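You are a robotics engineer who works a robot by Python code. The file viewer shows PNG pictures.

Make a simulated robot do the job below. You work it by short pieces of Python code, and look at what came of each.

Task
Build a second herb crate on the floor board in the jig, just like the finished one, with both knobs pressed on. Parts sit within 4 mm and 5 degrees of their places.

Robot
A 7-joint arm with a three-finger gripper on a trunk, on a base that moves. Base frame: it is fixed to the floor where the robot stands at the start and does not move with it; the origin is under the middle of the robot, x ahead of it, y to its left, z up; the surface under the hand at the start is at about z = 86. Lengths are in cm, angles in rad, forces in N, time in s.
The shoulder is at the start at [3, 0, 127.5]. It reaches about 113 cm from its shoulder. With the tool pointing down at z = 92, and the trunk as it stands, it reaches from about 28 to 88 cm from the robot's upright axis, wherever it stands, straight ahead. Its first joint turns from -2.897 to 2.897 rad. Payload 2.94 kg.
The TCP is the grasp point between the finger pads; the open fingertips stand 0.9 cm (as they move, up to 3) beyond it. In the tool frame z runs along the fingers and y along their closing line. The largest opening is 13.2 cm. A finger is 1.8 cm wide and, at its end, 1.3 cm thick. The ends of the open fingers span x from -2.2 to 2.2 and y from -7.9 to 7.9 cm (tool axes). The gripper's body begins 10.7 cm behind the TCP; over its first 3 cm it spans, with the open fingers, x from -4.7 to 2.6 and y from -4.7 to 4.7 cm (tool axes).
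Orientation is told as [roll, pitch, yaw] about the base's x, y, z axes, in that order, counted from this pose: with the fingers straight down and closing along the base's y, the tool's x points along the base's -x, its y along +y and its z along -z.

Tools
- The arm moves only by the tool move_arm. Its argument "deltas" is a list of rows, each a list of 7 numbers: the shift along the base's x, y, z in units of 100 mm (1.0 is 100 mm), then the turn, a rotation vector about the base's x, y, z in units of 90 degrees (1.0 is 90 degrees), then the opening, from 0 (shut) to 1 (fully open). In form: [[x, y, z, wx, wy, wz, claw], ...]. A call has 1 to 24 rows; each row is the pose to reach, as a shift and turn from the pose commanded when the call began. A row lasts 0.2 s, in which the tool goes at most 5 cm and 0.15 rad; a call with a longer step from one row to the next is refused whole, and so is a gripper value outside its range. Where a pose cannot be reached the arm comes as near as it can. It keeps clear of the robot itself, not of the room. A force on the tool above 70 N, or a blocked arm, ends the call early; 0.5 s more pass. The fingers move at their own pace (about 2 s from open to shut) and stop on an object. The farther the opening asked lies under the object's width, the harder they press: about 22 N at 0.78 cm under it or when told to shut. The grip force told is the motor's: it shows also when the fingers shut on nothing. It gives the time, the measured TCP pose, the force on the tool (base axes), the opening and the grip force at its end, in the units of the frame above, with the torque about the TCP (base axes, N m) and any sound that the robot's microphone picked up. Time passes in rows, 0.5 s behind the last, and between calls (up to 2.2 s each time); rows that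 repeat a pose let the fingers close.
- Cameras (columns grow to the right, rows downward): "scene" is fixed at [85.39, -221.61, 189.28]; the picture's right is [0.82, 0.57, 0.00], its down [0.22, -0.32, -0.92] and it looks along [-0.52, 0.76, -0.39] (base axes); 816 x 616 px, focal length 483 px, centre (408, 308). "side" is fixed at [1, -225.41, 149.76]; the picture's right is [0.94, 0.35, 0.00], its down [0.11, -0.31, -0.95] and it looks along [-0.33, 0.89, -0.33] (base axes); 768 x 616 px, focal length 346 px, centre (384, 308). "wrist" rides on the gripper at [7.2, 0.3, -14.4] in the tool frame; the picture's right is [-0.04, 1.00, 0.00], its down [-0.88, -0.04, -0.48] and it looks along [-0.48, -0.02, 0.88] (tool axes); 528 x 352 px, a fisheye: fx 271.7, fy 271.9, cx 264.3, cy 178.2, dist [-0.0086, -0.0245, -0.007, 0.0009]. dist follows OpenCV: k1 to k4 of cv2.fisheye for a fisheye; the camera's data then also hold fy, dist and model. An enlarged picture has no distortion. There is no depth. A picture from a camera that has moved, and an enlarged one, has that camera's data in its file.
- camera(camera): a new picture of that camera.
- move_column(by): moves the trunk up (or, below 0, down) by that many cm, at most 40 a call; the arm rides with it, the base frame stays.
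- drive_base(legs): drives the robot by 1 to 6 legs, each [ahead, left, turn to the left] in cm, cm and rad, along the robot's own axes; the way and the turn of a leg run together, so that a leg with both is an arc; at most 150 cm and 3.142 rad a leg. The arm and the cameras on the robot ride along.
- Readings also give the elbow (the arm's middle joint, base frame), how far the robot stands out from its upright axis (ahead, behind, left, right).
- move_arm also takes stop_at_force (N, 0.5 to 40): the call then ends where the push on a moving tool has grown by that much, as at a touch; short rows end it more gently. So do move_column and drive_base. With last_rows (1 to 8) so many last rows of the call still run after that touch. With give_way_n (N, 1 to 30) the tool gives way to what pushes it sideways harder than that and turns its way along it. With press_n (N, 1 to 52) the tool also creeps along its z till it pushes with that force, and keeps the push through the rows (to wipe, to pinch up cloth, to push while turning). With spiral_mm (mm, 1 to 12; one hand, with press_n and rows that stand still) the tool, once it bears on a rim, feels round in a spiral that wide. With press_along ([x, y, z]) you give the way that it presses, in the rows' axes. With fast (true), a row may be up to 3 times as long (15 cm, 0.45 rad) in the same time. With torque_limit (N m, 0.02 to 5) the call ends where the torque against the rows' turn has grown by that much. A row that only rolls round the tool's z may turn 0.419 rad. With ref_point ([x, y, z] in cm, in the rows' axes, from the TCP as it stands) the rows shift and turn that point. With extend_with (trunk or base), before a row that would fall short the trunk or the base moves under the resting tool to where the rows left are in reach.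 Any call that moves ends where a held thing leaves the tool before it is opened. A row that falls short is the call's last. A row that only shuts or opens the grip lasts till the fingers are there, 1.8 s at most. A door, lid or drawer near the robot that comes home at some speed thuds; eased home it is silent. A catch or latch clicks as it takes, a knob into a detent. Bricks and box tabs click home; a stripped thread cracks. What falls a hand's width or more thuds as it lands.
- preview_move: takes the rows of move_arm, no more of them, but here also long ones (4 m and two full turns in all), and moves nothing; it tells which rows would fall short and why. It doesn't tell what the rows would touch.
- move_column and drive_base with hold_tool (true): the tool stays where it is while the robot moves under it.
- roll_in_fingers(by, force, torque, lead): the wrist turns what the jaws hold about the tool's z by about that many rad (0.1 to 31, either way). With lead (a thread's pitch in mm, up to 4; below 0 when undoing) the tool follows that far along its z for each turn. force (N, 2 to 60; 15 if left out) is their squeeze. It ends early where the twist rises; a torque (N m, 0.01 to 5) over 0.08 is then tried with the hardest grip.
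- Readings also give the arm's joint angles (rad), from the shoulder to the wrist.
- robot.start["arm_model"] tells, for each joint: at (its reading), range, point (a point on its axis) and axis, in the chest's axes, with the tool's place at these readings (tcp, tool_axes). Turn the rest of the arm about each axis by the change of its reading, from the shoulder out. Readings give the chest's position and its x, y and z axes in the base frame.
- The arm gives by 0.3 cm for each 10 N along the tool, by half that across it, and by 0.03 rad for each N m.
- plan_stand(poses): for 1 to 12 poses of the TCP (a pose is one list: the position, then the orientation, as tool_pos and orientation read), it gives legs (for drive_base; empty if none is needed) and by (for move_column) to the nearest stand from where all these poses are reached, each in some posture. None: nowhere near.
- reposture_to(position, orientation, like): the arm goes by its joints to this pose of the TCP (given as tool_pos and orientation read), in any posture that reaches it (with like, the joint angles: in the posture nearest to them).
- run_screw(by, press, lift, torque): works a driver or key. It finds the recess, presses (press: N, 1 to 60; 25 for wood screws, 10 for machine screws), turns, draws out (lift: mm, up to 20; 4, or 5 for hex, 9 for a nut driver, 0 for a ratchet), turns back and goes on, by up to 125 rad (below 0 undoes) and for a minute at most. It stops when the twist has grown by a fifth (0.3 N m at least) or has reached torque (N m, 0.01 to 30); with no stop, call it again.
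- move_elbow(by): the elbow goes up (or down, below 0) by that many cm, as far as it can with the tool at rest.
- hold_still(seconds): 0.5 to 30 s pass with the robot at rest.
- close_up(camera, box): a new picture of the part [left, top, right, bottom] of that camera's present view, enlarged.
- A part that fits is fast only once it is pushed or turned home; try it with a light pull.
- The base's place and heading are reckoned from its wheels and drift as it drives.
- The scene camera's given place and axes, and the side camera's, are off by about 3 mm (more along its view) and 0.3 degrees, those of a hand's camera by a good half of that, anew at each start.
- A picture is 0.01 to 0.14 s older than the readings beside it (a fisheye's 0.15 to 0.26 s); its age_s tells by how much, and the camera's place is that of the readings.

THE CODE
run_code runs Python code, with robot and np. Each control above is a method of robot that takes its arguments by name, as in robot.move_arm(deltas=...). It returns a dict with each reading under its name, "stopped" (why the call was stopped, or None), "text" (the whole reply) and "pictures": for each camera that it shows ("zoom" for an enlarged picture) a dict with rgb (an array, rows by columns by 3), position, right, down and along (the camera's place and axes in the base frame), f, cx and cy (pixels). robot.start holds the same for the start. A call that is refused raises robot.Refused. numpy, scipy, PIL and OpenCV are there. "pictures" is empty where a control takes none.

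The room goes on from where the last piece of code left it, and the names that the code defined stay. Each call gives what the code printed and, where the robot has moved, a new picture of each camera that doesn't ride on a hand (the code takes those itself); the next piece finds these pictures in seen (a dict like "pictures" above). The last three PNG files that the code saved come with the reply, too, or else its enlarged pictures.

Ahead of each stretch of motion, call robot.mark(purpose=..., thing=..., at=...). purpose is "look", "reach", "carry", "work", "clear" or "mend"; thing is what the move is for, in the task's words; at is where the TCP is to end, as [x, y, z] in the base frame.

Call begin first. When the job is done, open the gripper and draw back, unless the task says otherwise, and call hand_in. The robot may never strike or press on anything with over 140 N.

Request:
begin()

```text
The code runs in /workdir/runs/start0.
time_s: 0.0
tool_pos: [48.63, 15.79, 121.12]
orientation: [-0.001, 0.0, 0.0]
wrist_force: [-0.3, 0.1, -0.6]
wrist_torque: [0.01, 0.02, 0.01]
grip_width: 13.18
finger_force: 0.0
joint angles: [-0.332, 0.021, 0.33, 1.855, 0.0, 0.932, 0.332]
elbow: [14.17, 3.98, 169.25]
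trunk travel left (down, up): [-33.8, 20.2]
robot x, y, heading: [0.5, -0.21, -0.001]
stands out: [54.8, 27.0, 29.0, 27.0]
chest position: [0.36, 0.25, 127.36]
chest axes: [[1.0, 0.0, -0.0035], [0.0, 1.0, -0.002], [0.0035, 0.002, 1.0]]
at 0 s; pictures: scene, side
```

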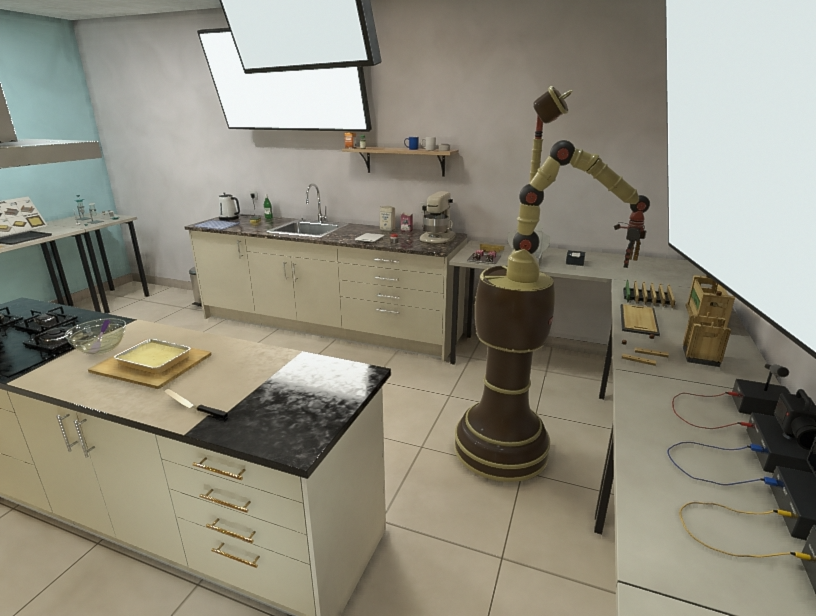

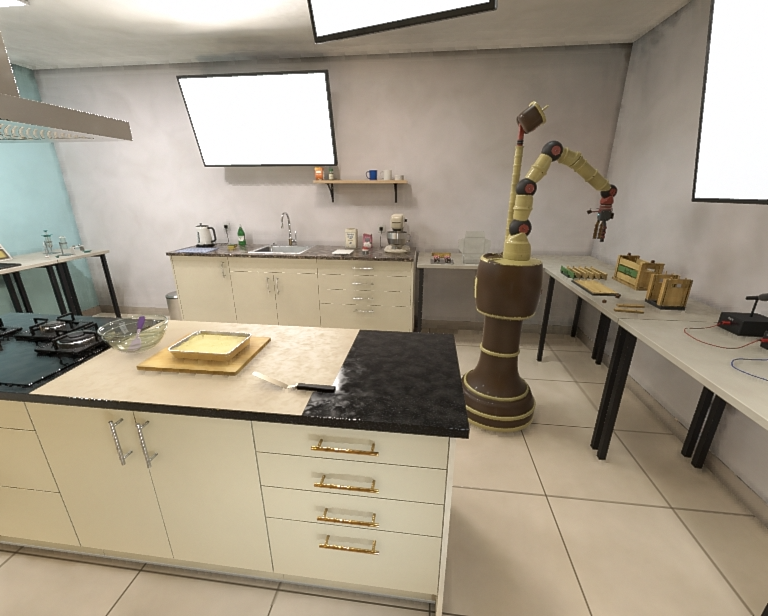

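```python
from PIL import Image
import json
def sv(p,name):
    Image.fromarray(p['rgb']).save(name)
r=robot.close_up(camera='scene',box=[600,255,750,375]); sv(r['pictures']['zoom'],'a.png'); zs=r['pictures']['zoom']
print({k:v for k,v in zs.items() if k!='rgb'}, zs['rgb'].shape)
r=robot.close_up(camera='side',box=[550,235,700,325]); sv(r['pictures']['zoom'],'b.png'); zd=r['pictures']['zoom']
r=robot.camera(camera='wrist'); sv(r['pictures']['wrist'],'c.png'); w0=r['pictures']['wrist']
print({k:v for k,v in w0.items() if k!='rgb'})
print(robot.start.keys()); print(robot.start['arm_model'])
```

```text
{'position': array([  85.39, -221.61,  189.28]), 'right': array([0.8227, 0.5684, 0.    ]), 'down': array([ 0.2207, -0.3194, -0.9216]), 'along': array([-0.5238,  0.7582, -0.3882]), 'f': 2480.1, 'cx': -962.6, 'cy': 272.1, 'age_s': 0.037} (616, 816, 3)
{'position': array([ 41.37,  16.21, 135.49]), 'right': array([ 4.430e-02,  9.991e-01, -8.000e-04]), 'down': array([ 0.8803, -0.0387,  0.4727]), 'along': array([ 0.4723, -0.0215, -0.8812]), 'f': 271.7, 'cx': 264.3, 'cy': 178.2, 'fy': 271.9, 'dist': array([-0.0086, -0.0245, -0.007 ,  0.0009]), 'model': 'fisheye', 'age_s': 0.246}
dict_keys(['stopped', 'text', 'time_s', 'tool_pos', 'orientation', 'wrist_force', 'wrist_torque', 'grip_width', 'finger_force', 'joint angles', 'elbow', 'trunk travel left (down, up)', 'robot x, y, heading', 'stands out', 'chest position', 'chest axes', 'pictures', 'arm_model'])
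{'at': [-0.33231, 0.02129, 0.32969, 1.85511, 0.00017, 0.93253, 0.33231], 'range': [[-2.86234, 2.86234], [-1.46608, 2.05949], [-0.45379, 1.65806], [0.03491, 2.56563], [-2.86234, 2.86234], [-2.00713, 2.00713], [-3.00197, 3.00197]], 'point': [[2.62, -0.22, -17.68], [2.56, -0.25, 0.12], [2.93, -0.14, 22.47], [13.82, 3.6, 42.08], [26.22, 7.88, 37.64], [47.63, 15.29, 21.07], [47.67, 15.31, 14.07]], 'axis': [[0.0035, 0.002, -1.0], [-0.3263, 0.9453, 0.0007], [-0.3263, 0.9453, 0.0007], [-0.3263, 0.9453, 0.0007], [0.7628, 0.2638, -0.5904], [-0.3262, 0.9453, 0.0008], [0.006, 0.003, -1.0]], 'slides': [False, False, False, False, False, False, False], 'tcp': [47.79, 15.37, -5.73], 'tool_axes': [[-1.0, -0.0001, -0.006], [-0.0001, 1.0, 0.003], [0.006, 0.003, -1.0]]}
at 0 s; pictures: a.png, b.png, c.png
```

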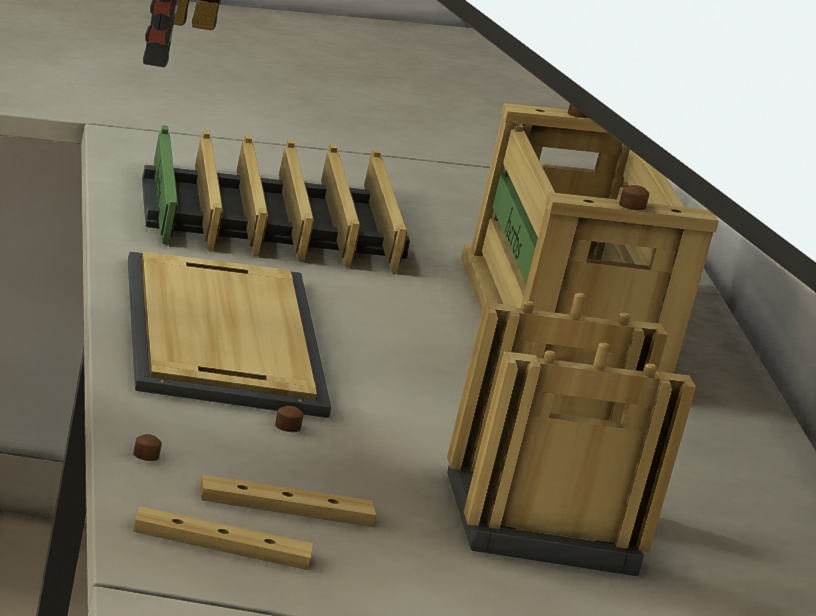

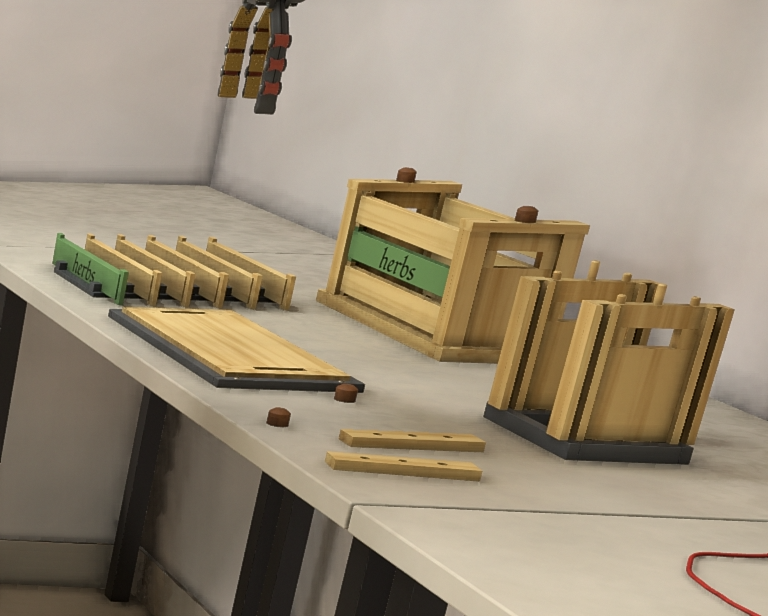

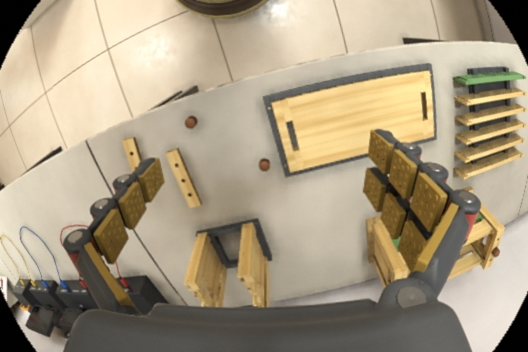

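```python
Z={}
def cu(cam,box,name):
    r=robot.close_up(camera=cam,box=box); p=r['pictures']['zoom']; Z[name]=p; sv(p,name+'.png'); return p
cu('scene',[675,268,745,330],'s_fin')
cu('side',[610,246,670,296],'d_fin')
cu('scene',[672,310,742,370],'s_pan')
```

```text
at 0 s; pictures: s_fin.png, d_fin.png, s_pan.png
```

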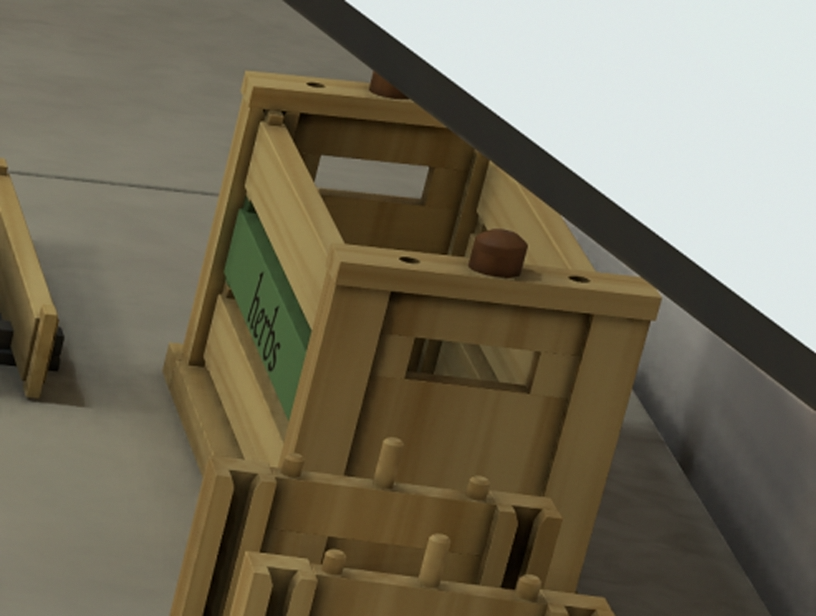

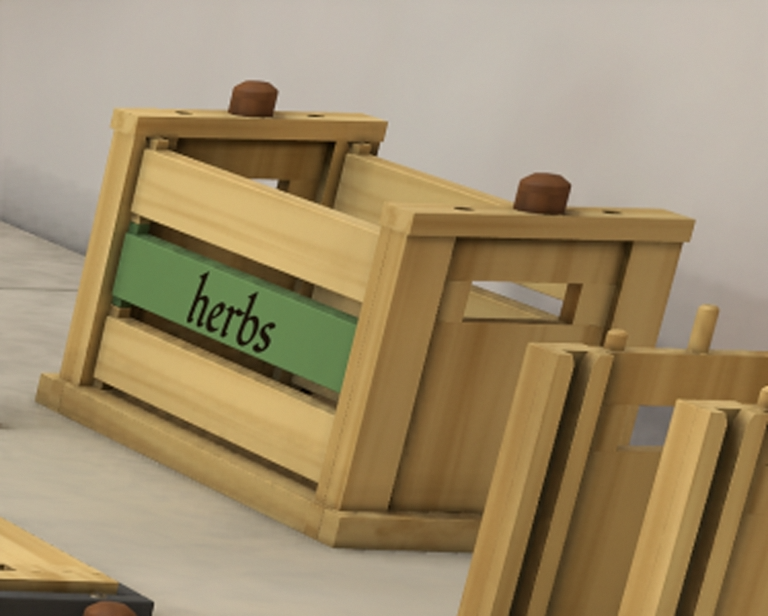

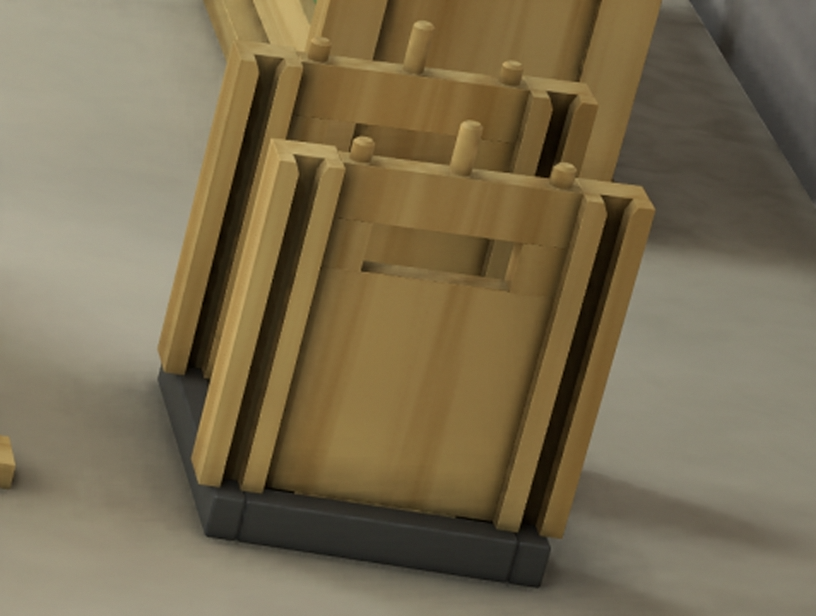

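```python
cu('scene',[617,272,683,315],'s_slat')
cu('side',[556,256,612,286],'d_slat')
cu('side',[642,268,698,314],'d_pan')
```

```text
at 0 s; pictures: s_slat.png, d_slat.png, d_pan.png
```

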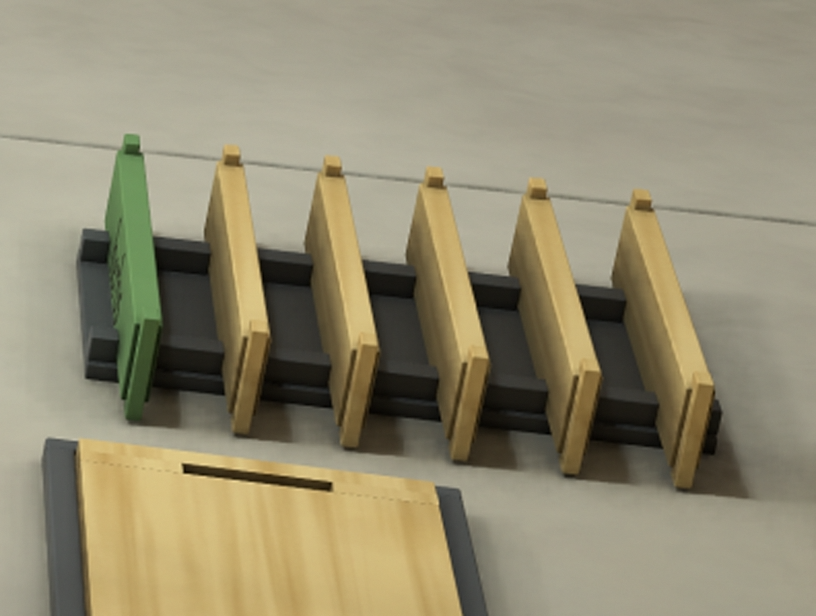

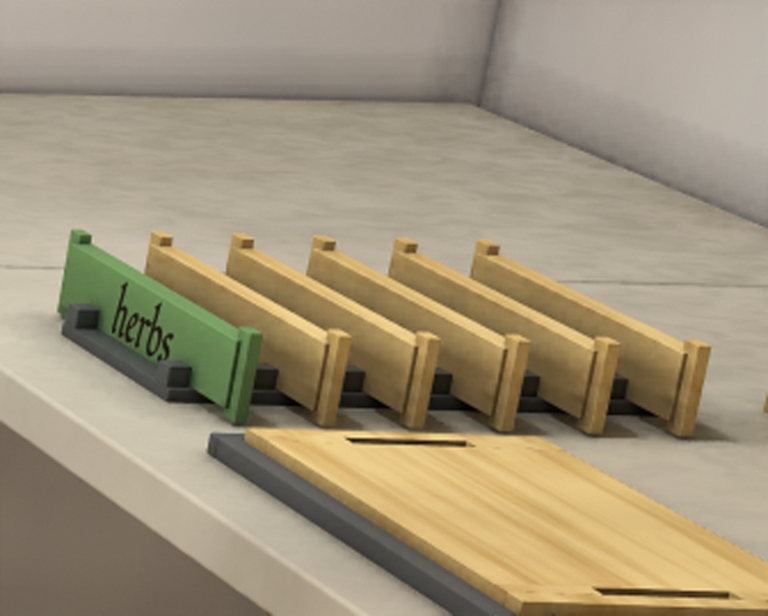

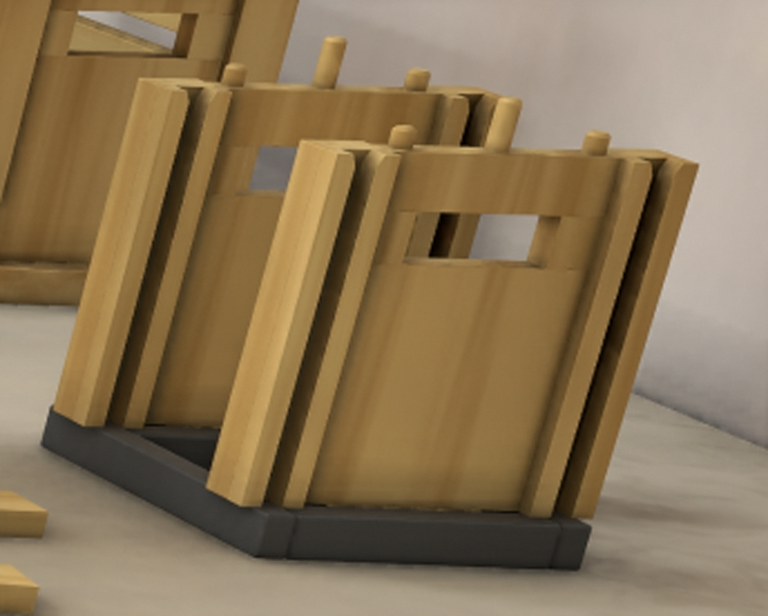

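```python
cu('wrist',[250,50,450,190],'w_floor')
cu('wrist',[430,50,528,190],'w_slat')
cu('wrist',[165,205,295,315],'w_pan')
```

```text
at 0 s; pictures: w_floor.png, w_slat.png, w_pan.png
```

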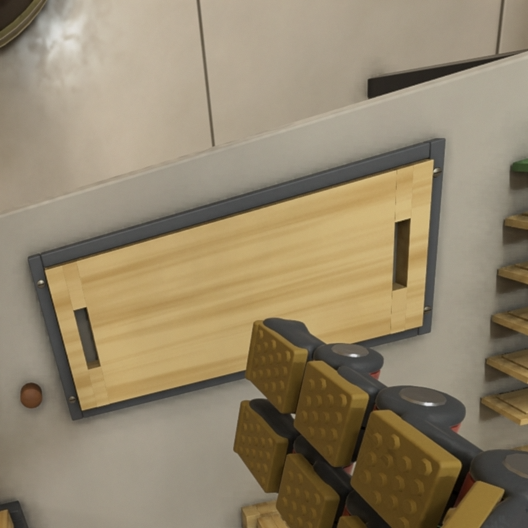

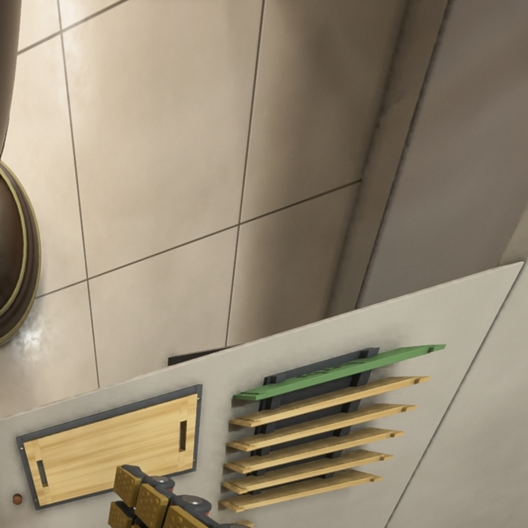

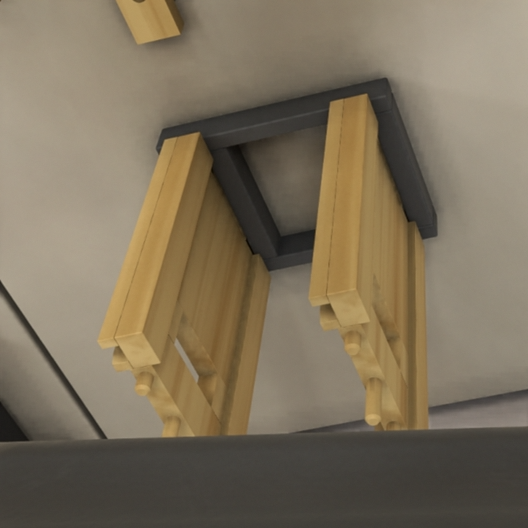

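```python
import cv2, time
from scipy.spatial.transform import Rotation as Rot
from scipy.optimize import least_squares
np.set_printoptions(precision=3,suppress=True,linewidth=160)
def ray(p,u,v):
    if p.get('model')=='fisheye':
        K=np.array([[p['f'],0,p['cx']],[0,p['fy'],p['cy']],[0,0,1.]])
        x,y=cv2.fisheye.undistortPoints(np.array([[[u,v]]],float),K,np.array(p['dist'],float))[0,0]
    else:
        x=(u-p['cx'])/p['f']; y=(v-p['cy'])/p.get('fy',p['f'])
    d=x*np.array(p['right'])+y*np.array(p['down'])+np.array(p['along'])
    return np.array(p['position'],float), d/np.linalg.norm(d)
def proj(p,X):
    X=np.asarray(X,float); D=X-np.array(p['position'])
    M=np.array([p['right'],p['down'],p['along']]); c=D@np.linalg.inv(M)
    if p.get('model')=='fisheye':
        r=np.hypot(c[...,0],c[...,1]); th=np.arctan2(r,c[...,2]); k=p['dist']
        td=th*(1+k[0]*th**2+k[1]*th**4+k[2]*th**6+k[3]*th**8); s=td/np.maximum(r,1e-9)
        return np.stack([p['cx']+p['f']*c[...,0]*s,p['cy']+p['fy']*c[...,1]*s],-1)
    return np.stack([p['cx']+p['f']*c[...,0]/c[...,2],p['cy']+p.get('fy',p['f'])*c[...,1]/c[...,2]],-1)
def onz(p,u,v,z):
    o,d=ray(p,u,v); return o+d*(z-o[2])/d[2]
def tri(*obs):
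    A=np.zeros((3,3));b=np.zeros(3);R=[]
    for p,u,v in obs:
        o,d=ray(p,u,v);M=np.eye(3)-np.outer(d,d);A+=M;b+=M@o;R.append((o,M))
    X=np.linalg.solve(A,b);return X,[round(float(np.linalg.norm(M@(X-o))),2) for o,M in R]
def info(p): return {k:v for k,v in p.items() if k!='rgb'}
for k in Z: print(k,Z[k]['rgb'].shape,info(Z[k]))
t=time.time()
cu('wrist',[240,90,330,180],'w_f1')
cu('wrist',[380,58,470,148],'w_f2')
cu('wrist',[120,110,220,215],'w_rail')
print(time.time()-t)
for k in ['w_f1','w_f2','w_rail']: print(k,Z[k]['rgb'].shape,info(Z[k]))
```

```text
s_fin (616, 816, 3) {'position': array([  85.39, -221.61,  189.28]), 'right': array([0.823, 0.568, 0.   ]), 'down': array([ 0.221, -0.319, -0.922]), 'along': array([-0.524,  0.758, -0.388]), 'f': 4800.3, 'cx': -2592.5, 'cy': 397.4, 'age_s': 0.037}
d_fin (616, 768, 3) {'position': array([   1.  , -225.41,  149.76]), 'right': array([0.937, 0.349, 0.   ]), 'down': array([ 0.114, -0.306, -0.945]), 'along': array([-0.33 ,  0.886, -0.327]), 'f': 4258.0, 'cx': -2769.9, 'cy': 763.8, 'age_s': 0.031}
s_pan (616, 816, 3) {'position': array([  85.39, -221.61,  189.28]), 'right': array([0.823, 0.568, 0.   ]), 'down': array([ 0.221, -0.319, -0.922]), 'along': array([-0.524,  0.758, -0.388]), 'f': 4960.3, 'cx': -2661.7, 'cy': -20.5, 'age_s': 0.037}
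s_slat (616, 816, 3) {'position': array([  85.39, -221.61,  189.28]), 'right': array([0.823, 0.568, 0.   ]), 'down': array([ 0.221, -0.319, -0.922]), 'along': array([-0.524,  0.758, -0.388]), 'f': 5973.4, 'cx': -2584.0, 'cy': 487.3, 'age_s': 0.037}
d_slat (616, 768, 3) {'position': array([   1.  , -225.41,  149.76]), 'right': array([0.937, 0.349, 0.   ]), 'down': array([ 0.114, -0.306, -0.945]), 'along': array([-0.33 ,  0.886, -0.327]), 'f': 4739.9, 'cx': -2358.9, 'cy': 815.4, 'age_s': 0.031}
d_pan (616, 768, 3) {'position': array([   1.  , -225.41,  149.76]), 'right': array([0.937, 0.349, 0.   ]), 'down': array([ 0.114, -0.306, -0.945]), 'along': array([-0.33 ,  0.886, -0.327]), 'f': 4628.2, 'cx': -3445.9, 'cy': 535.7, 'age_s': 0.031}
w_floor (528, 528, 3) {'position': array([ 41.37,  16.21, 135.49]), 'right': array([ 0.044,  0.999, -0.001]), 'down': array([ 0.88 , -0.039,  0.473]), 'along': array([ 0.472, -0.021, -0.881]), 'f': 532.7, 'cx': 30.2, 'cy': 421.4, 'age_s': 0.246}
w_slat (528, 528, 3) {'position': array([ 41.37,  16.21, 135.49]), 'right': array([ 0.044,  0.999, -0.001]), 'down': array([ 0.88 , -0.039,  0.473]), 'along': array([ 0.472, -0.021, -0.881]), 'f': 238.3, 'cx': 16.9, 'cy': 510.7, 'age_s': 0.246}
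w_pan (528, 528, 3) {'position': array([ 41.37,  16.21, 135.49]), 'right': array([ 0.044,  0.999, -0.001]), 'down': array([ 0.88 , -0.039,  0.473]), 'along': array([ 0.472, -0.021, -0.881]), 'f': 959.7, 'cx': 408.1, 'cy': -64.9, 'age_s': 0.246}
3.391131639480591
w_f1 (528, 528, 3) {'position': array([ 41.37,  16.21, 135.49]), 'right': array([ 0.044,  0.999, -0.001]), 'down': array([ 0.88 , -0.039,  0.473]), 'along': array([ 0.472, -0.021, -0.881]), 'f': 1505.4, 'cx': 140.9, 'cy': 518.0, 'age_s': 0.246}
w_f2 (528, 528, 3) {'position': array([ 41.37,  16.21, 135.49]), 'right': array([ 0.044,  0.999, -0.001]), 'down': array([ 0.88 , -0.039,  0.473]), 'along': array([ 0.472, -0.021, -0.881]), 'f': 835.0, 'cx': -381.8, 'cy': 579.3, 'age_s': 0.246}
w_rail (528, 528, 3) {'position': array([ 41.37,  16.21, 135.49]), 'right': array([ 0.044,  0.999, -0.001]), 'down': array([ 0.88 , -0.039,  0.473]), 'along': array([ 0.472, -0.021, -0.881]), 'f': 1194.8, 'cx': 724.8, 'cy': 344.3, 'age_s': 0.246}
at 0 s; pictures: w_f1.png, w_f2.png, w_rail.png
```

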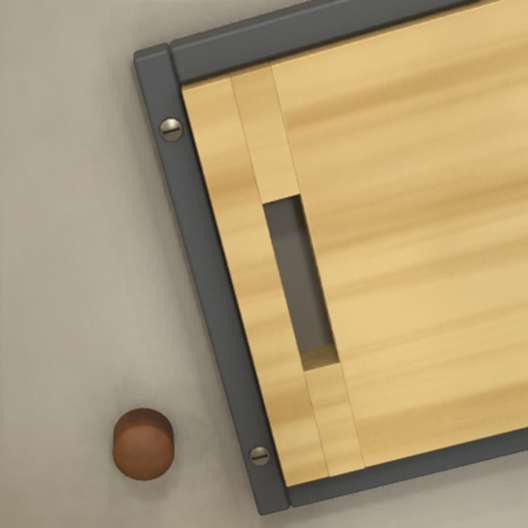

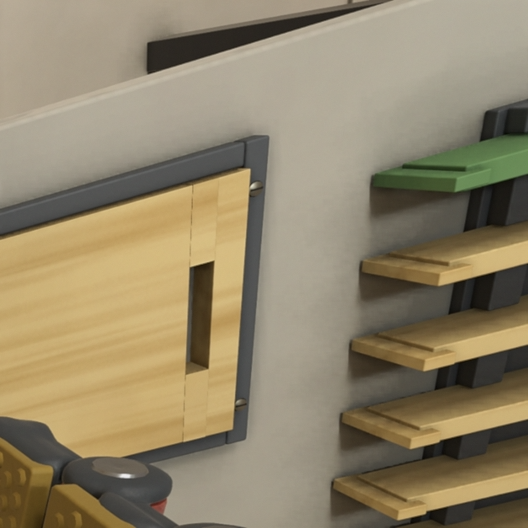

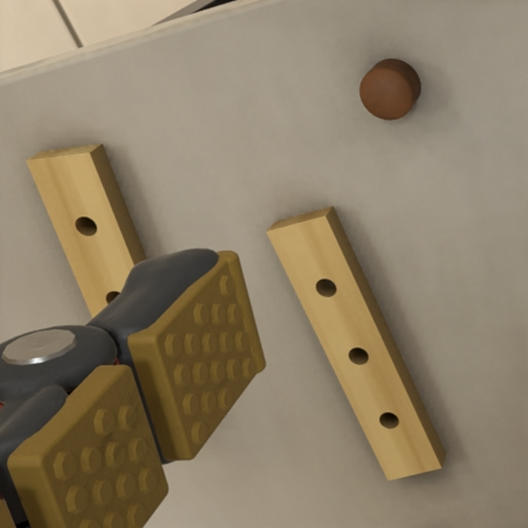

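```python
cu('scene',[615,298,675,343],'s_floor')
cu('scene',[616,330,676,375],'s_rail')
cu('side',[568,272,650,318],'d_floor')
```

```text
at 0 s; pictures: s_floor.png, s_rail.png, d_floor.png
```

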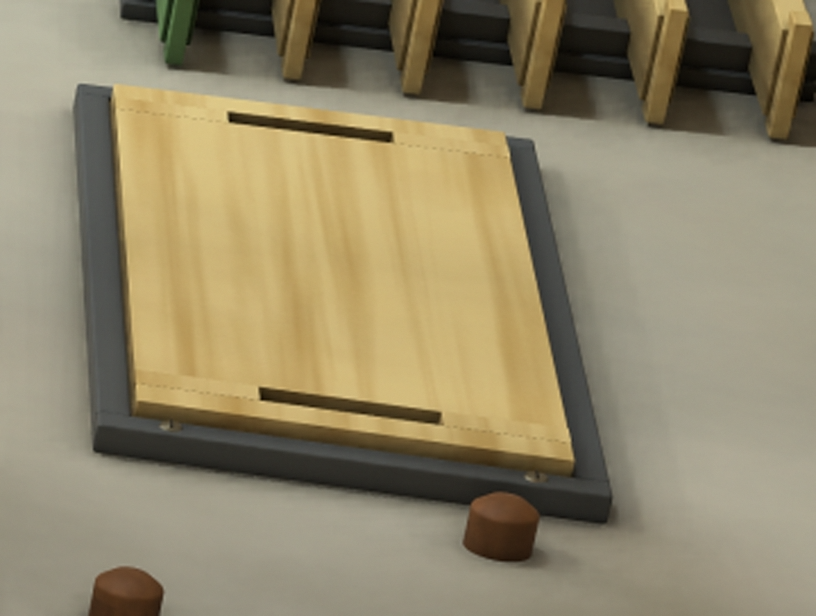

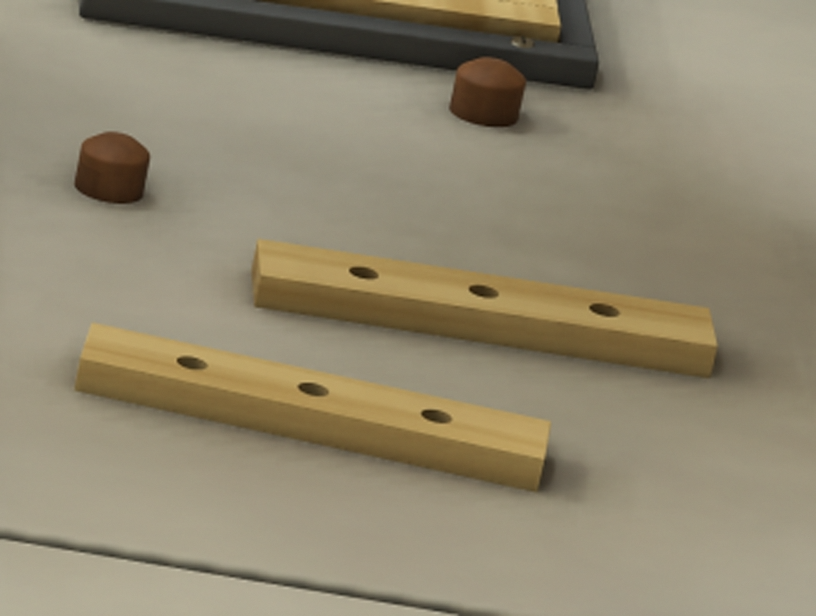

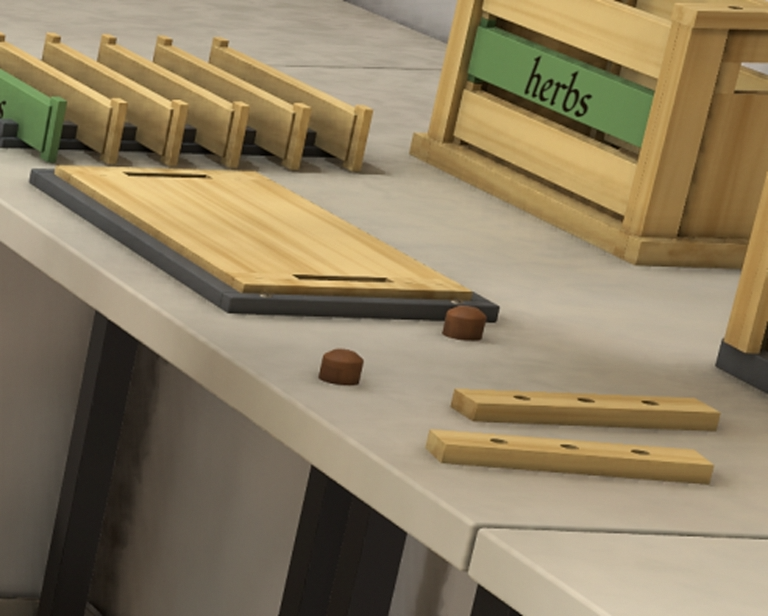

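```python
OBS={
'A':[('w_f1',182,87),('s_floor',135,401),('d_floor',245,287)],
'B':[('w_f1',287,487),('s_floor',573,459),('d_floor',472,293)],
'C':[('w_f2',251,168),('s_floor',113,86),('d_floor',57,166)],
'D':[('w_f2',232,430),('s_floor',505,132),('d_floor',258,172)],
'm1a':[('w_f1',262,204),('s_floor',260,399)],
'm1b':[('w_f1',300,194),('s_floor',259,387),('d_floor',292,274)],
'm1c':[('w_f1',339,362),('s_floor',440,411),('d_floor',386,277)],
'm1d':[('w_f1',303,371),('s_floor',442,424)],
'm2a':[('w_f2',191,267),('s_floor',229,122)],
'm2b':[('w_f2',214,262),('s_floor',228,112)],
'm2c':[('w_f2',209,370),('s_floor',392,131)],
'm2d':[('w_f2',187,375),('s_floor',393,142)],
'r1a':[('w_rail',326,288),('s_rail',363,272),('d_floor',521,398)],
'r1b':[('w_rail',358,356),('s_rail',484,291),('d_floor',586,400)],
'r1c':[('w_rail',389,420),('s_rail',604,310),('d_floor',650,403)],
'r2a':[('w_rail',86,226),('s_rail',191,362),('d_floor',499,441)],
'r2b':[('s_rail',313,389),('d_floor',569,446)],
'r2c':[('s_rail',436,416),('d_floor',640,452)],
'k1':[('w_f1',143,450),('s_floor',503,497),('d_floor',465,309)],
'k2':[('w_rail',388,93),('s_rail',115,137),('d_floor',343,351)],
'pAa':[('w_pan',352,348),('s_pan',320,41),('d_pan',236,66)],
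'pAb':[('w_pan',373,419),('s_pan',423,25),('d_pan',336,39)],
'pAc':[('s_pan',512,65),('d_pan',418,71)],
'pBa':[('w_pan',142,389),('s_pan',363,141),('d_pan',405,127)],
'pBb':[('s_pan',470,125),('d_pan',509,100)],
'pBc':[('s_pan',565,167),('d_pan',598,133)],
}
def camof(n): return {'w':'wrist','s':'scene','d':'side'}[n[0]]
def adj(p,dx):
    q=dict(p); R=Rot.from_rotvec(dx[3:]).as_matrix()
    q['position']=np.array(p['position'])+dx[:3]
    for k in ('right','down','along'): q[k]=R@np.array(p[k])
    return q
names=list(OBS)
X0=np.array([tri(*[(Z[n],u,v) for n,u,v in OBS[k]])[0] for k in names])
def res(x):
    cs={'scene':x[0:6],'side':x[6:12],'wrist':x[12:18]}; P=x[18:].reshape(-1,3); r=[]
    for k,X in zip(names,P):
        for n,u,v in OBS[k]:
            r+=list((proj(adj(Z[n],cs[camof(n)]),X)-[u,v])/1.5)
    for c,s in (('scene',1),('side',1),('wrist',.55)):
        r+=list(cs[c][:3]/(.3*s))+list(cs[c][3:]/(np.radians(.3)*s))
    return np.array(r)
s=least_squares(res,np.r_[np.zeros(18),X0.ravel()])
print(s.x[:18].reshape(3,6), np.sqrt(np.mean(s.fun**2)))
P=dict(zip(names,s.x[18:].reshape(-1,3)))
for k in P: print(k,P[k])
for a,b in ['AB','CD','AC','BD']: d=P[b]-P[a]; print(a,b,np.linalg.norm(d),np.degrees(np.arctan2(d[1],d[0])))
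CS={'scene':s.x[0:6],'side':s.x[6:12],'wrist':s.x[12:18]}
```

```text
[[-0.088 -0.097  0.029 -0.001  0.003 -0.006]
 [ 0.112  0.065 -0.032  0.     0.001  0.001]
 [-0.007  0.01   0.001 -0.    -0.001  0.002]] 0.38166319457297815
A [51.811 17.012 87.801]
B [65.819 20.316 87.921]
C [44.419 48.485 87.792]
D [58.452 51.675 87.909]
m1a [55.566 19.474 87.945]
m1b [55.303 20.699 87.899]
m1c [61.147 22.063 87.932]
m1d [61.424 20.84  87.957]
m2a [49.142 46.711 87.901]
m2b [48.9   47.86  87.885]
m2c [54.735 49.229 87.952]
m2d [54.978 48.07  87.938]
r1a [63.552 -2.586 87.333]
r1b [67.092 -1.809 87.337]
r1c [70.583 -1.003 87.314]
r2a [ 60.175 -12.413  87.354]
r2b [ 63.763 -12.039  87.312]
r2c [ 67.345 -11.74   87.297]
k1 [64.259 15.298 87.998]
k2 [54.745  1.92  87.987]
pAa [ 80.893  11.773 103.983]
pAb [ 84.418  12.618 105.275]
pAc [ 87.893  13.48  103.965]
pBa [ 83.446   1.067 104.005]
pBb [ 86.907   1.869 105.276]
pBc [ 90.449   2.75  103.991]
A B 14.392577673863842 13.273322036812154
C D 14.391232373750515 12.809167085320112
A C 32.329306626238925 103.21715494487049
B D 32.212727081443376 103.2201466420214
at 0 s; pictures: none, as the robot has not moved
```

```python
TH=np.radians(13.2); U=np.array([np.cos(TH),np.sin(TH),0]); V=np.array([-np.sin(TH),np.cos(TH),0]); EZ=np.array([0,0,1.])
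O=(P['A']+P['B']+P['C']+P['D'])/4; O[2]=0
RL=np.array([U,V,EZ])
def L(X): return (np.asarray(X)-O)@RL.T
def W(l): return np.asarray(l,float)@RL+O
print(O)
for k in P: print(k,L(P[k]))
def C(n): return adj(Z[n],CS[camof(n)])
def T(*o):
    X,e=tri(*[(C(n),u,v) for n,u,v in o]); return L(X),e
print('panelB corners')
print(T(('s_pan',275,140),('d_pan',302,140),('w_pan',160,365)))
print(T(('s_pan',655,207),('d_pan',698,164)))
print(T(('s_pan',566,538),('d_pan',597,518)))
print(T(('s_pan',199,484),('d_pan',243,505)))
print('panelA')
print(T(('s_pan',234,41),('d_pan',140,78),('w_pan',369,320)))
print('fin')
print(T(('s_fin',499,236),('d_fin',546,176)))
print(T(('s_fin',409,260),('d_fin',464,208)))
print(T(('s_fin',579,279),('d_fin',612,212)))
print(T(('s_fin',315,85),('d_fin',183,113)))
print(T(('s_fin',661,298),('d_fin',695,220)))
print(T(('s_fin',656,320),('d_fin',690,241)))
print('slat tops')
for a,b in [((132,137),(80,232)),((232,149),(162,234)),((333,160),(243,236)),((435,171),(324,238)),((538,182),(406,240)),((642,194),(488,242))]: print(T(('s_slat',*a),('d_slat',*b)))
for a,b in [((151,315),(250,330)),((259,328),(339,333)),((368,340),(428,336)),((478,353),(517,338)),((589,366),(607,341)),((702,379),(698,344))]: print(T(('s_slat',*a),('d_slat',*b)))
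print('slat bottom')
for a,b in [((134,419),(240,423)),((242,434),(328,426)),((684,489),(684,436))]: print(T(('s_slat',*a),('d_slat',*b)))
cu('scene',[618,282,648,306],'s_sl2')
cu('side',[566,266,588,284],'d_sl2')
cu('wrist',[448,68,484,112],'w_sl2')
```

```text
[55.125 34.372  0.   ]
A [ -7.191 -16.145  87.801]
B [  7.201 -16.126  87.921]
C [-7.2   16.185 87.792]
D [ 7.19  16.086 87.909]
m1a [ -2.973 -14.605  87.945]
m1b [ -2.949 -13.352  87.899]
m1c [  3.052 -13.359  87.932]
m1d [  3.042 -14.613  87.957]
m2a [-3.008 13.38  87.901]
m2b [-2.98  14.553 87.885]
m2c [ 3.013 14.554 87.952]
m2d [ 2.985 13.37  87.938]
r1a [ -0.235 -37.905  87.333]
r1b [  3.389 -37.958  87.337]
r1c [  6.971 -37.97   87.314]
r2a [ -5.767 -46.702  87.354]
r2b [ -2.188 -47.158  87.312]
r2c [  1.367 -47.685  87.297]
k1 [  4.537 -20.656  87.998]
k2 [ -7.78  -31.508  87.987]
pAa [ 19.927 -27.886 103.983]
pAb [ 23.552 -27.868 105.275]
pAc [ 27.131 -27.823 103.965]
pBa [ 19.967 -38.892 104.005]
pBb [ 23.52  -38.902 105.276]
pBc [ 27.17  -38.853 103.991]
panelB corners
(array([ 17.654, -37.212, 103.335]), [0.65, 0.44, 1.07])
(array([ 30.321, -39.973, 103.152]), [0.06, 0.06])
(array([ 30.436, -40.11 ,  88.128]), [0.02, 0.02])
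(array([ 16.901, -40.315,  88.167]), [0.0, 0.0])
panelA
(array([ 17.43 , -26.459, 103.378]), [0.58, 0.42, 0.98])
fin
(array([ 32.274,   0.655, 105.997]), [0.05, 0.05])
(array([ 28.884,   0.955, 104.165]), [0.03, 0.03])
(array([ 36.132,   1.078, 104.118]), [0.03, 0.03])
(array([ 28.847,  29.14 , 104.088]), [0.04, 0.04])
(array([ 39.296,  -0.357, 104.086]), [0.01, 0.01])
(array([ 39.34 ,  -0.344, 102.963]), [0.02, 0.02])
slat tops
(array([-4.56 , 50.29 , 91.174]), [0.04, 0.04])
(array([-0.072, 50.061, 91.206]), [0.06, 0.06])
(array([ 4.433, 50.09 , 91.197]), [0.06, 0.06])
(array([ 8.941, 50.168, 91.179]), [0.06, 0.06])
(array([13.436, 50.133, 91.193]), [0.06, 0.06])
(array([17.926, 50.102, 91.184]), [0.07, 0.07])
(array([-4.52 , 24.616, 91.176]), [0.11, 0.11])
(array([-0.022, 24.586, 91.16 ]), [0.1, 0.1])
(array([ 4.476, 24.626, 91.151]), [0.07, 0.07])
(array([ 8.948, 24.619, 91.162]), [0.08, 0.08])
(array([13.414, 24.55 , 91.167]), [0.06, 0.06])
(array([17.909, 24.487, 91.176]), [0.03, 0.03])
slat bottom
(array([-4.447, 24.   , 86.254]), [0.05, 0.05])
(array([ 0.081, 24.065, 86.182]), [0.08, 0.08])
(array([18.094, 24.194, 86.14 ]), [0.12, 0.12])
at 0 s; pictures: s_sl2.png, d_sl2.png, w_sl2.png
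```

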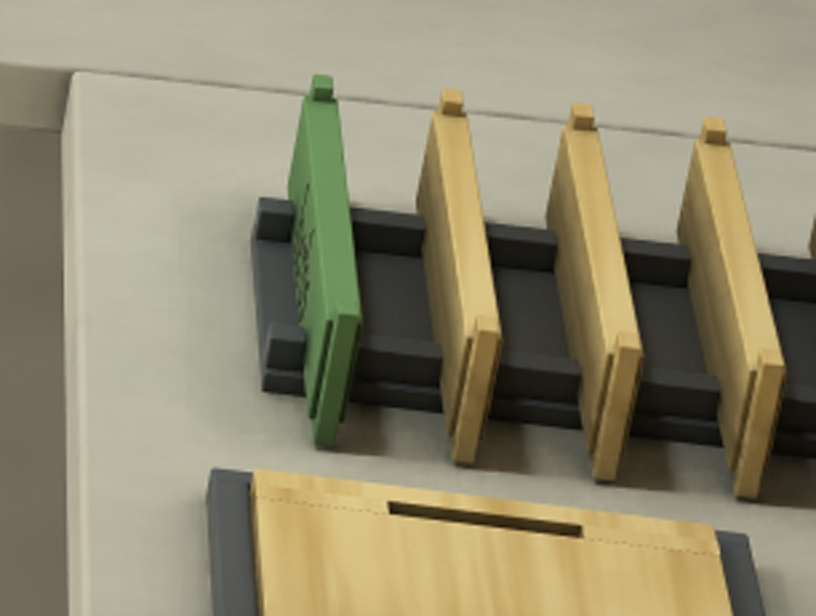

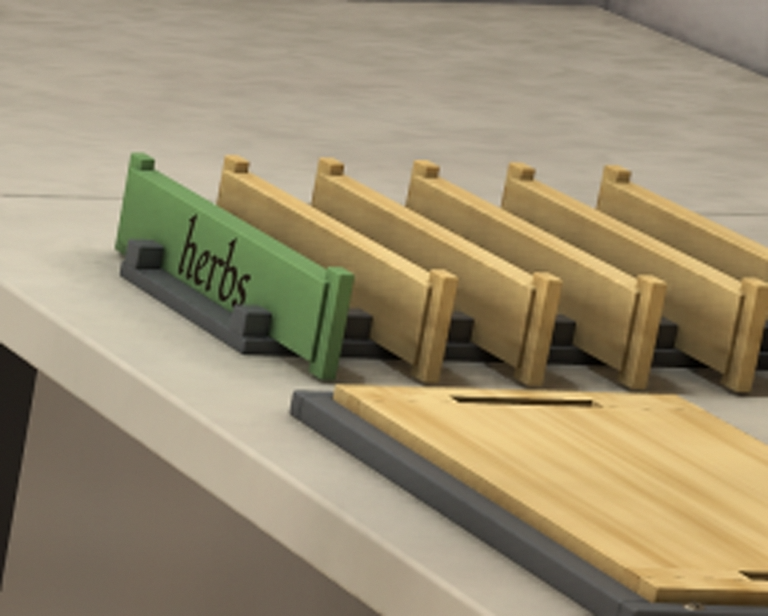

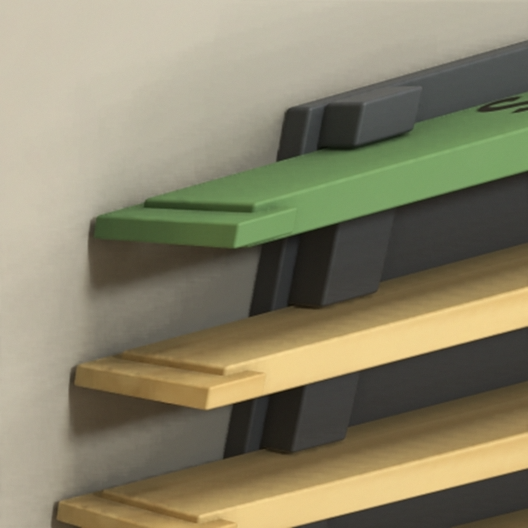

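```python
S0=robot.start['pictures']
print('lamp corner',tri((S0['scene'],668,245),(S0['side'],692,201)))
print('table edge', L(onz(C('d_floor'),475,524,86)), L(onz(C('s_sl2'),75,72,86)), L(onz(C('w_f2'),200,65,86)))
print('table back', L(onz(adj(zs,CS['scene']),800,420,86)), L(onz(adj(zs,CS['scene']),720,290,86)))
def pose(l,yaw): return list(W(l))+[0,0,float((TH+np.radians(yaw)+np.pi)%(2*np.pi)-np.pi)]
ps=[pose([23.5,-38.9,103],0),pose([23.5,-38.9,110],0),pose([0,14,103],0),pose([0,-14,103],-180),pose([17.9,37.3,91],-90),pose([17.9,37.3,110],-90),pose([-5.4,0,93],-90),pose([-2.2,-47.2,89],0),pose([-7.8,-31.5,89],0)]
print(robot.plan_stand(poses=ps)['text'])
print(L([0.5,-0.21,0]))
cu('wrist',[225,215,285,310],'w_pA')
cu('scene',[615,190,660,275],'s_hand')
cu('side',[580,190,625,245],'d_hand')
```

```text
lamp corner (array([ 67.659, -41.518, 145.27 ]), [0.38, 0.38])
table edge [-12.062 -57.777  86.   ] [-12.489  63.695  86.   ] [-12.445  14.517  86.   ]
table back [49.675 -1.871 86.   ] [49.577 31.156 86.   ]
legs: [[22.5, 22.5, 0.0]]
by: 0.0
[-61.079 -21.195   0.   ]
at 0 s; pictures: scene, side, w_pA.png, s_hand.png, d_hand.png
```

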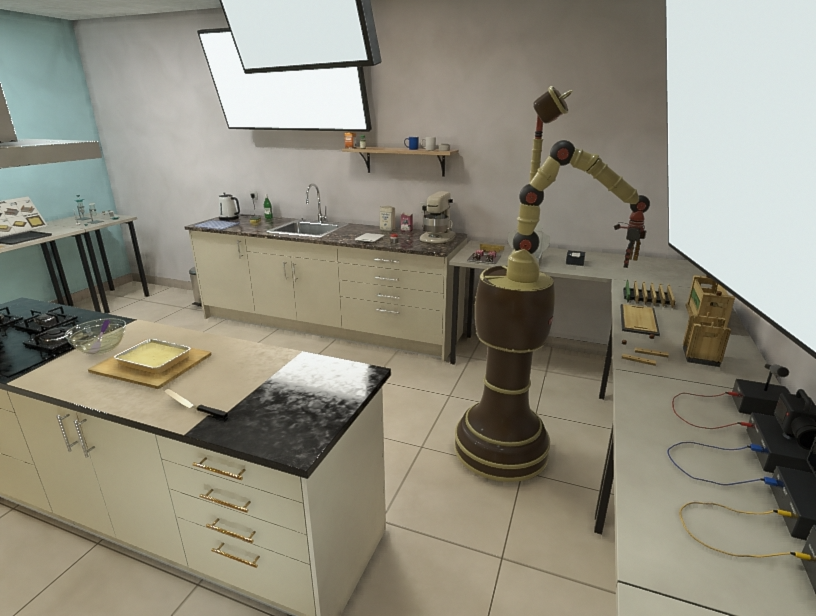

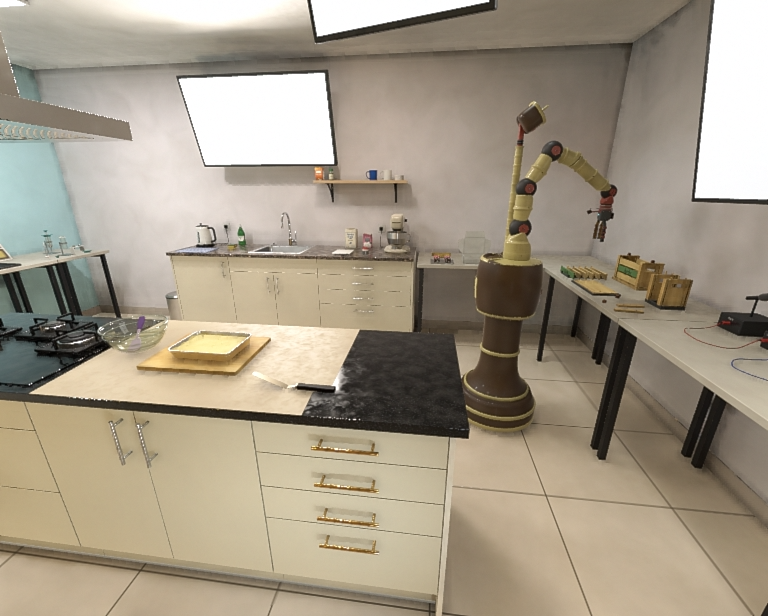

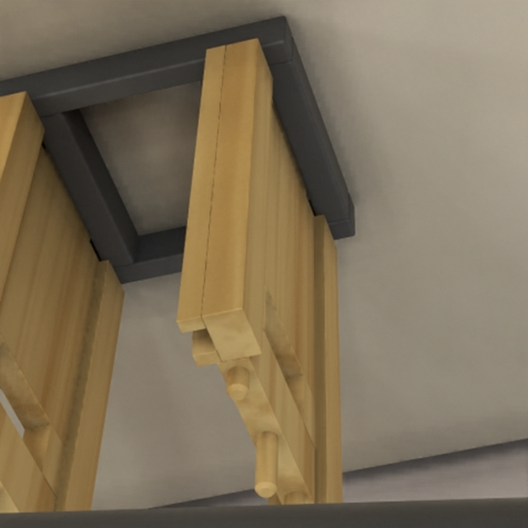

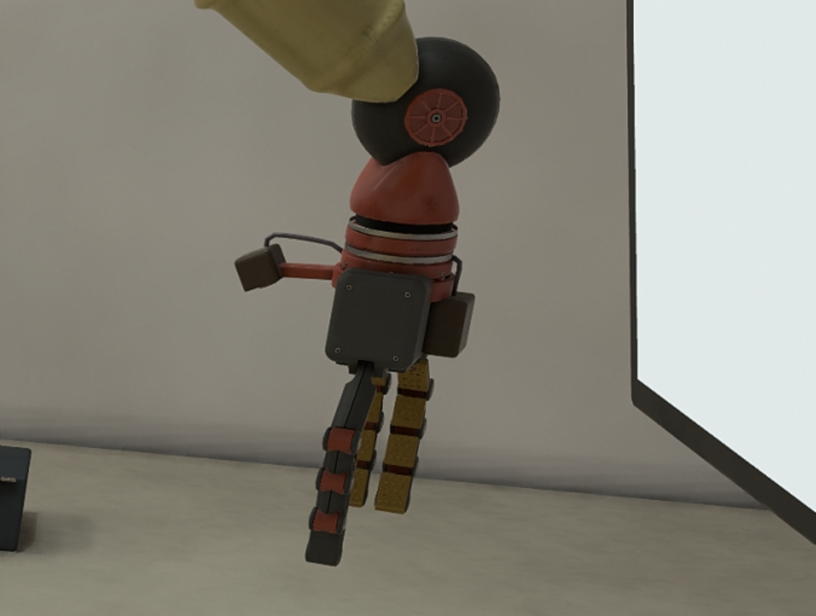

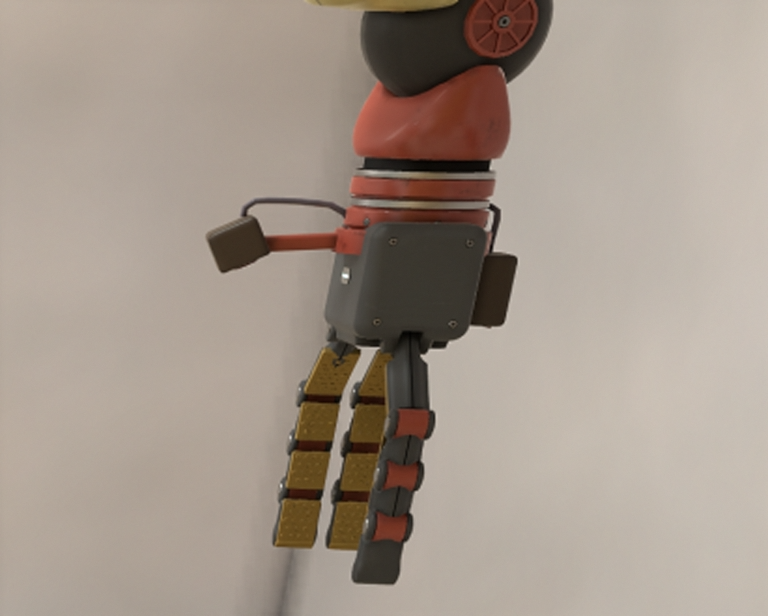

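```python
LOG=[]
def show(r):
    global last
    last=r
    tp=np.array(r['tool_pos']); o=np.array(r['orientation'])
    print('t',r['time_s'],'loc',L(tp),'rpy',np.round(np.degrees(o)-[0,0,np.degrees(TH)],2),'F',np.array(r['wrist_force'])@RL.T,'T',np.array(r['wrist_torque'])@RL.T,'w',r['grip_width'],'ff',r['finger_force'],'stopped',r['stopped'])
    LOG.append({k:v for k,v in r.items() if k!='pictures'})
robot.mark(purpose='reach',thing='end panel',at=[58.6,39.5,121.1])
r=robot.drive_base(legs=[[10.0,23.7,0.0]])
print(r['text']); show(r)
r=robot.camera(camera='wrist'); w1=r['pictures']['wrist']; Image.fromarray(w1['rgb']).resize((1056,704),Image.LANCZOS).save('c.png'); print(info(w1)); print(r.keys())
```

```text
time_s: 2.3
tool_pos: [58.67, 40.32, 121.13]
orientation: [-0.005, 0.004, 0.006]
wrist_force: [0.3, 0.5, 0.0]
wrist_torque: [-0.01, 0.0, 0.02]
grip_width: 13.18
finger_force: 0.1
joint angles: [-0.335, 0.024, 0.33, 1.852, -0.002, 0.935, 0.335]
elbow: [24.35, 28.01, 169.49]
trunk travel left (down, up): [-33.8, 20.2]
robot x, y, heading: [10.38, 23.95, 0.008]
stands out: [54.9, 29.0, 29.2, 27.0]
chest position: [10.49, 24.41, 127.42]
chest axes: [[1.0, 0.0047, -0.0041], [-0.0047, 1.0, -0.0028], [0.0041, 0.0028, 1.0]]
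t 2.3 loc [  4.81    4.981 121.13 ] rpy [ -0.29   0.23 -12.86] F [0.406 0.418 0.   ] T [-0.01   0.002  0.02 ] w 13.18 ff 0.1 stopped None
{'position': array([ 51.44,  40.78, 135.48]), 'right': array([ 0.04 ,  0.999, -0.006]), 'down': array([ 0.881, -0.032,  0.472]), 'along': array([ 0.472, -0.024, -0.881]), 'f': 271.7, 'cx': 264.3, 'cy': 178.2, 'fy': 271.9, 'dist': array([-0.009, -0.025, -0.007,  0.001]), 'model': 'fisheye', 'age_s': 0.233}
dict_keys(['stopped', 'text', 'taken', 'pictures'])
at 2 s; pictures: scene, side, c.png
```

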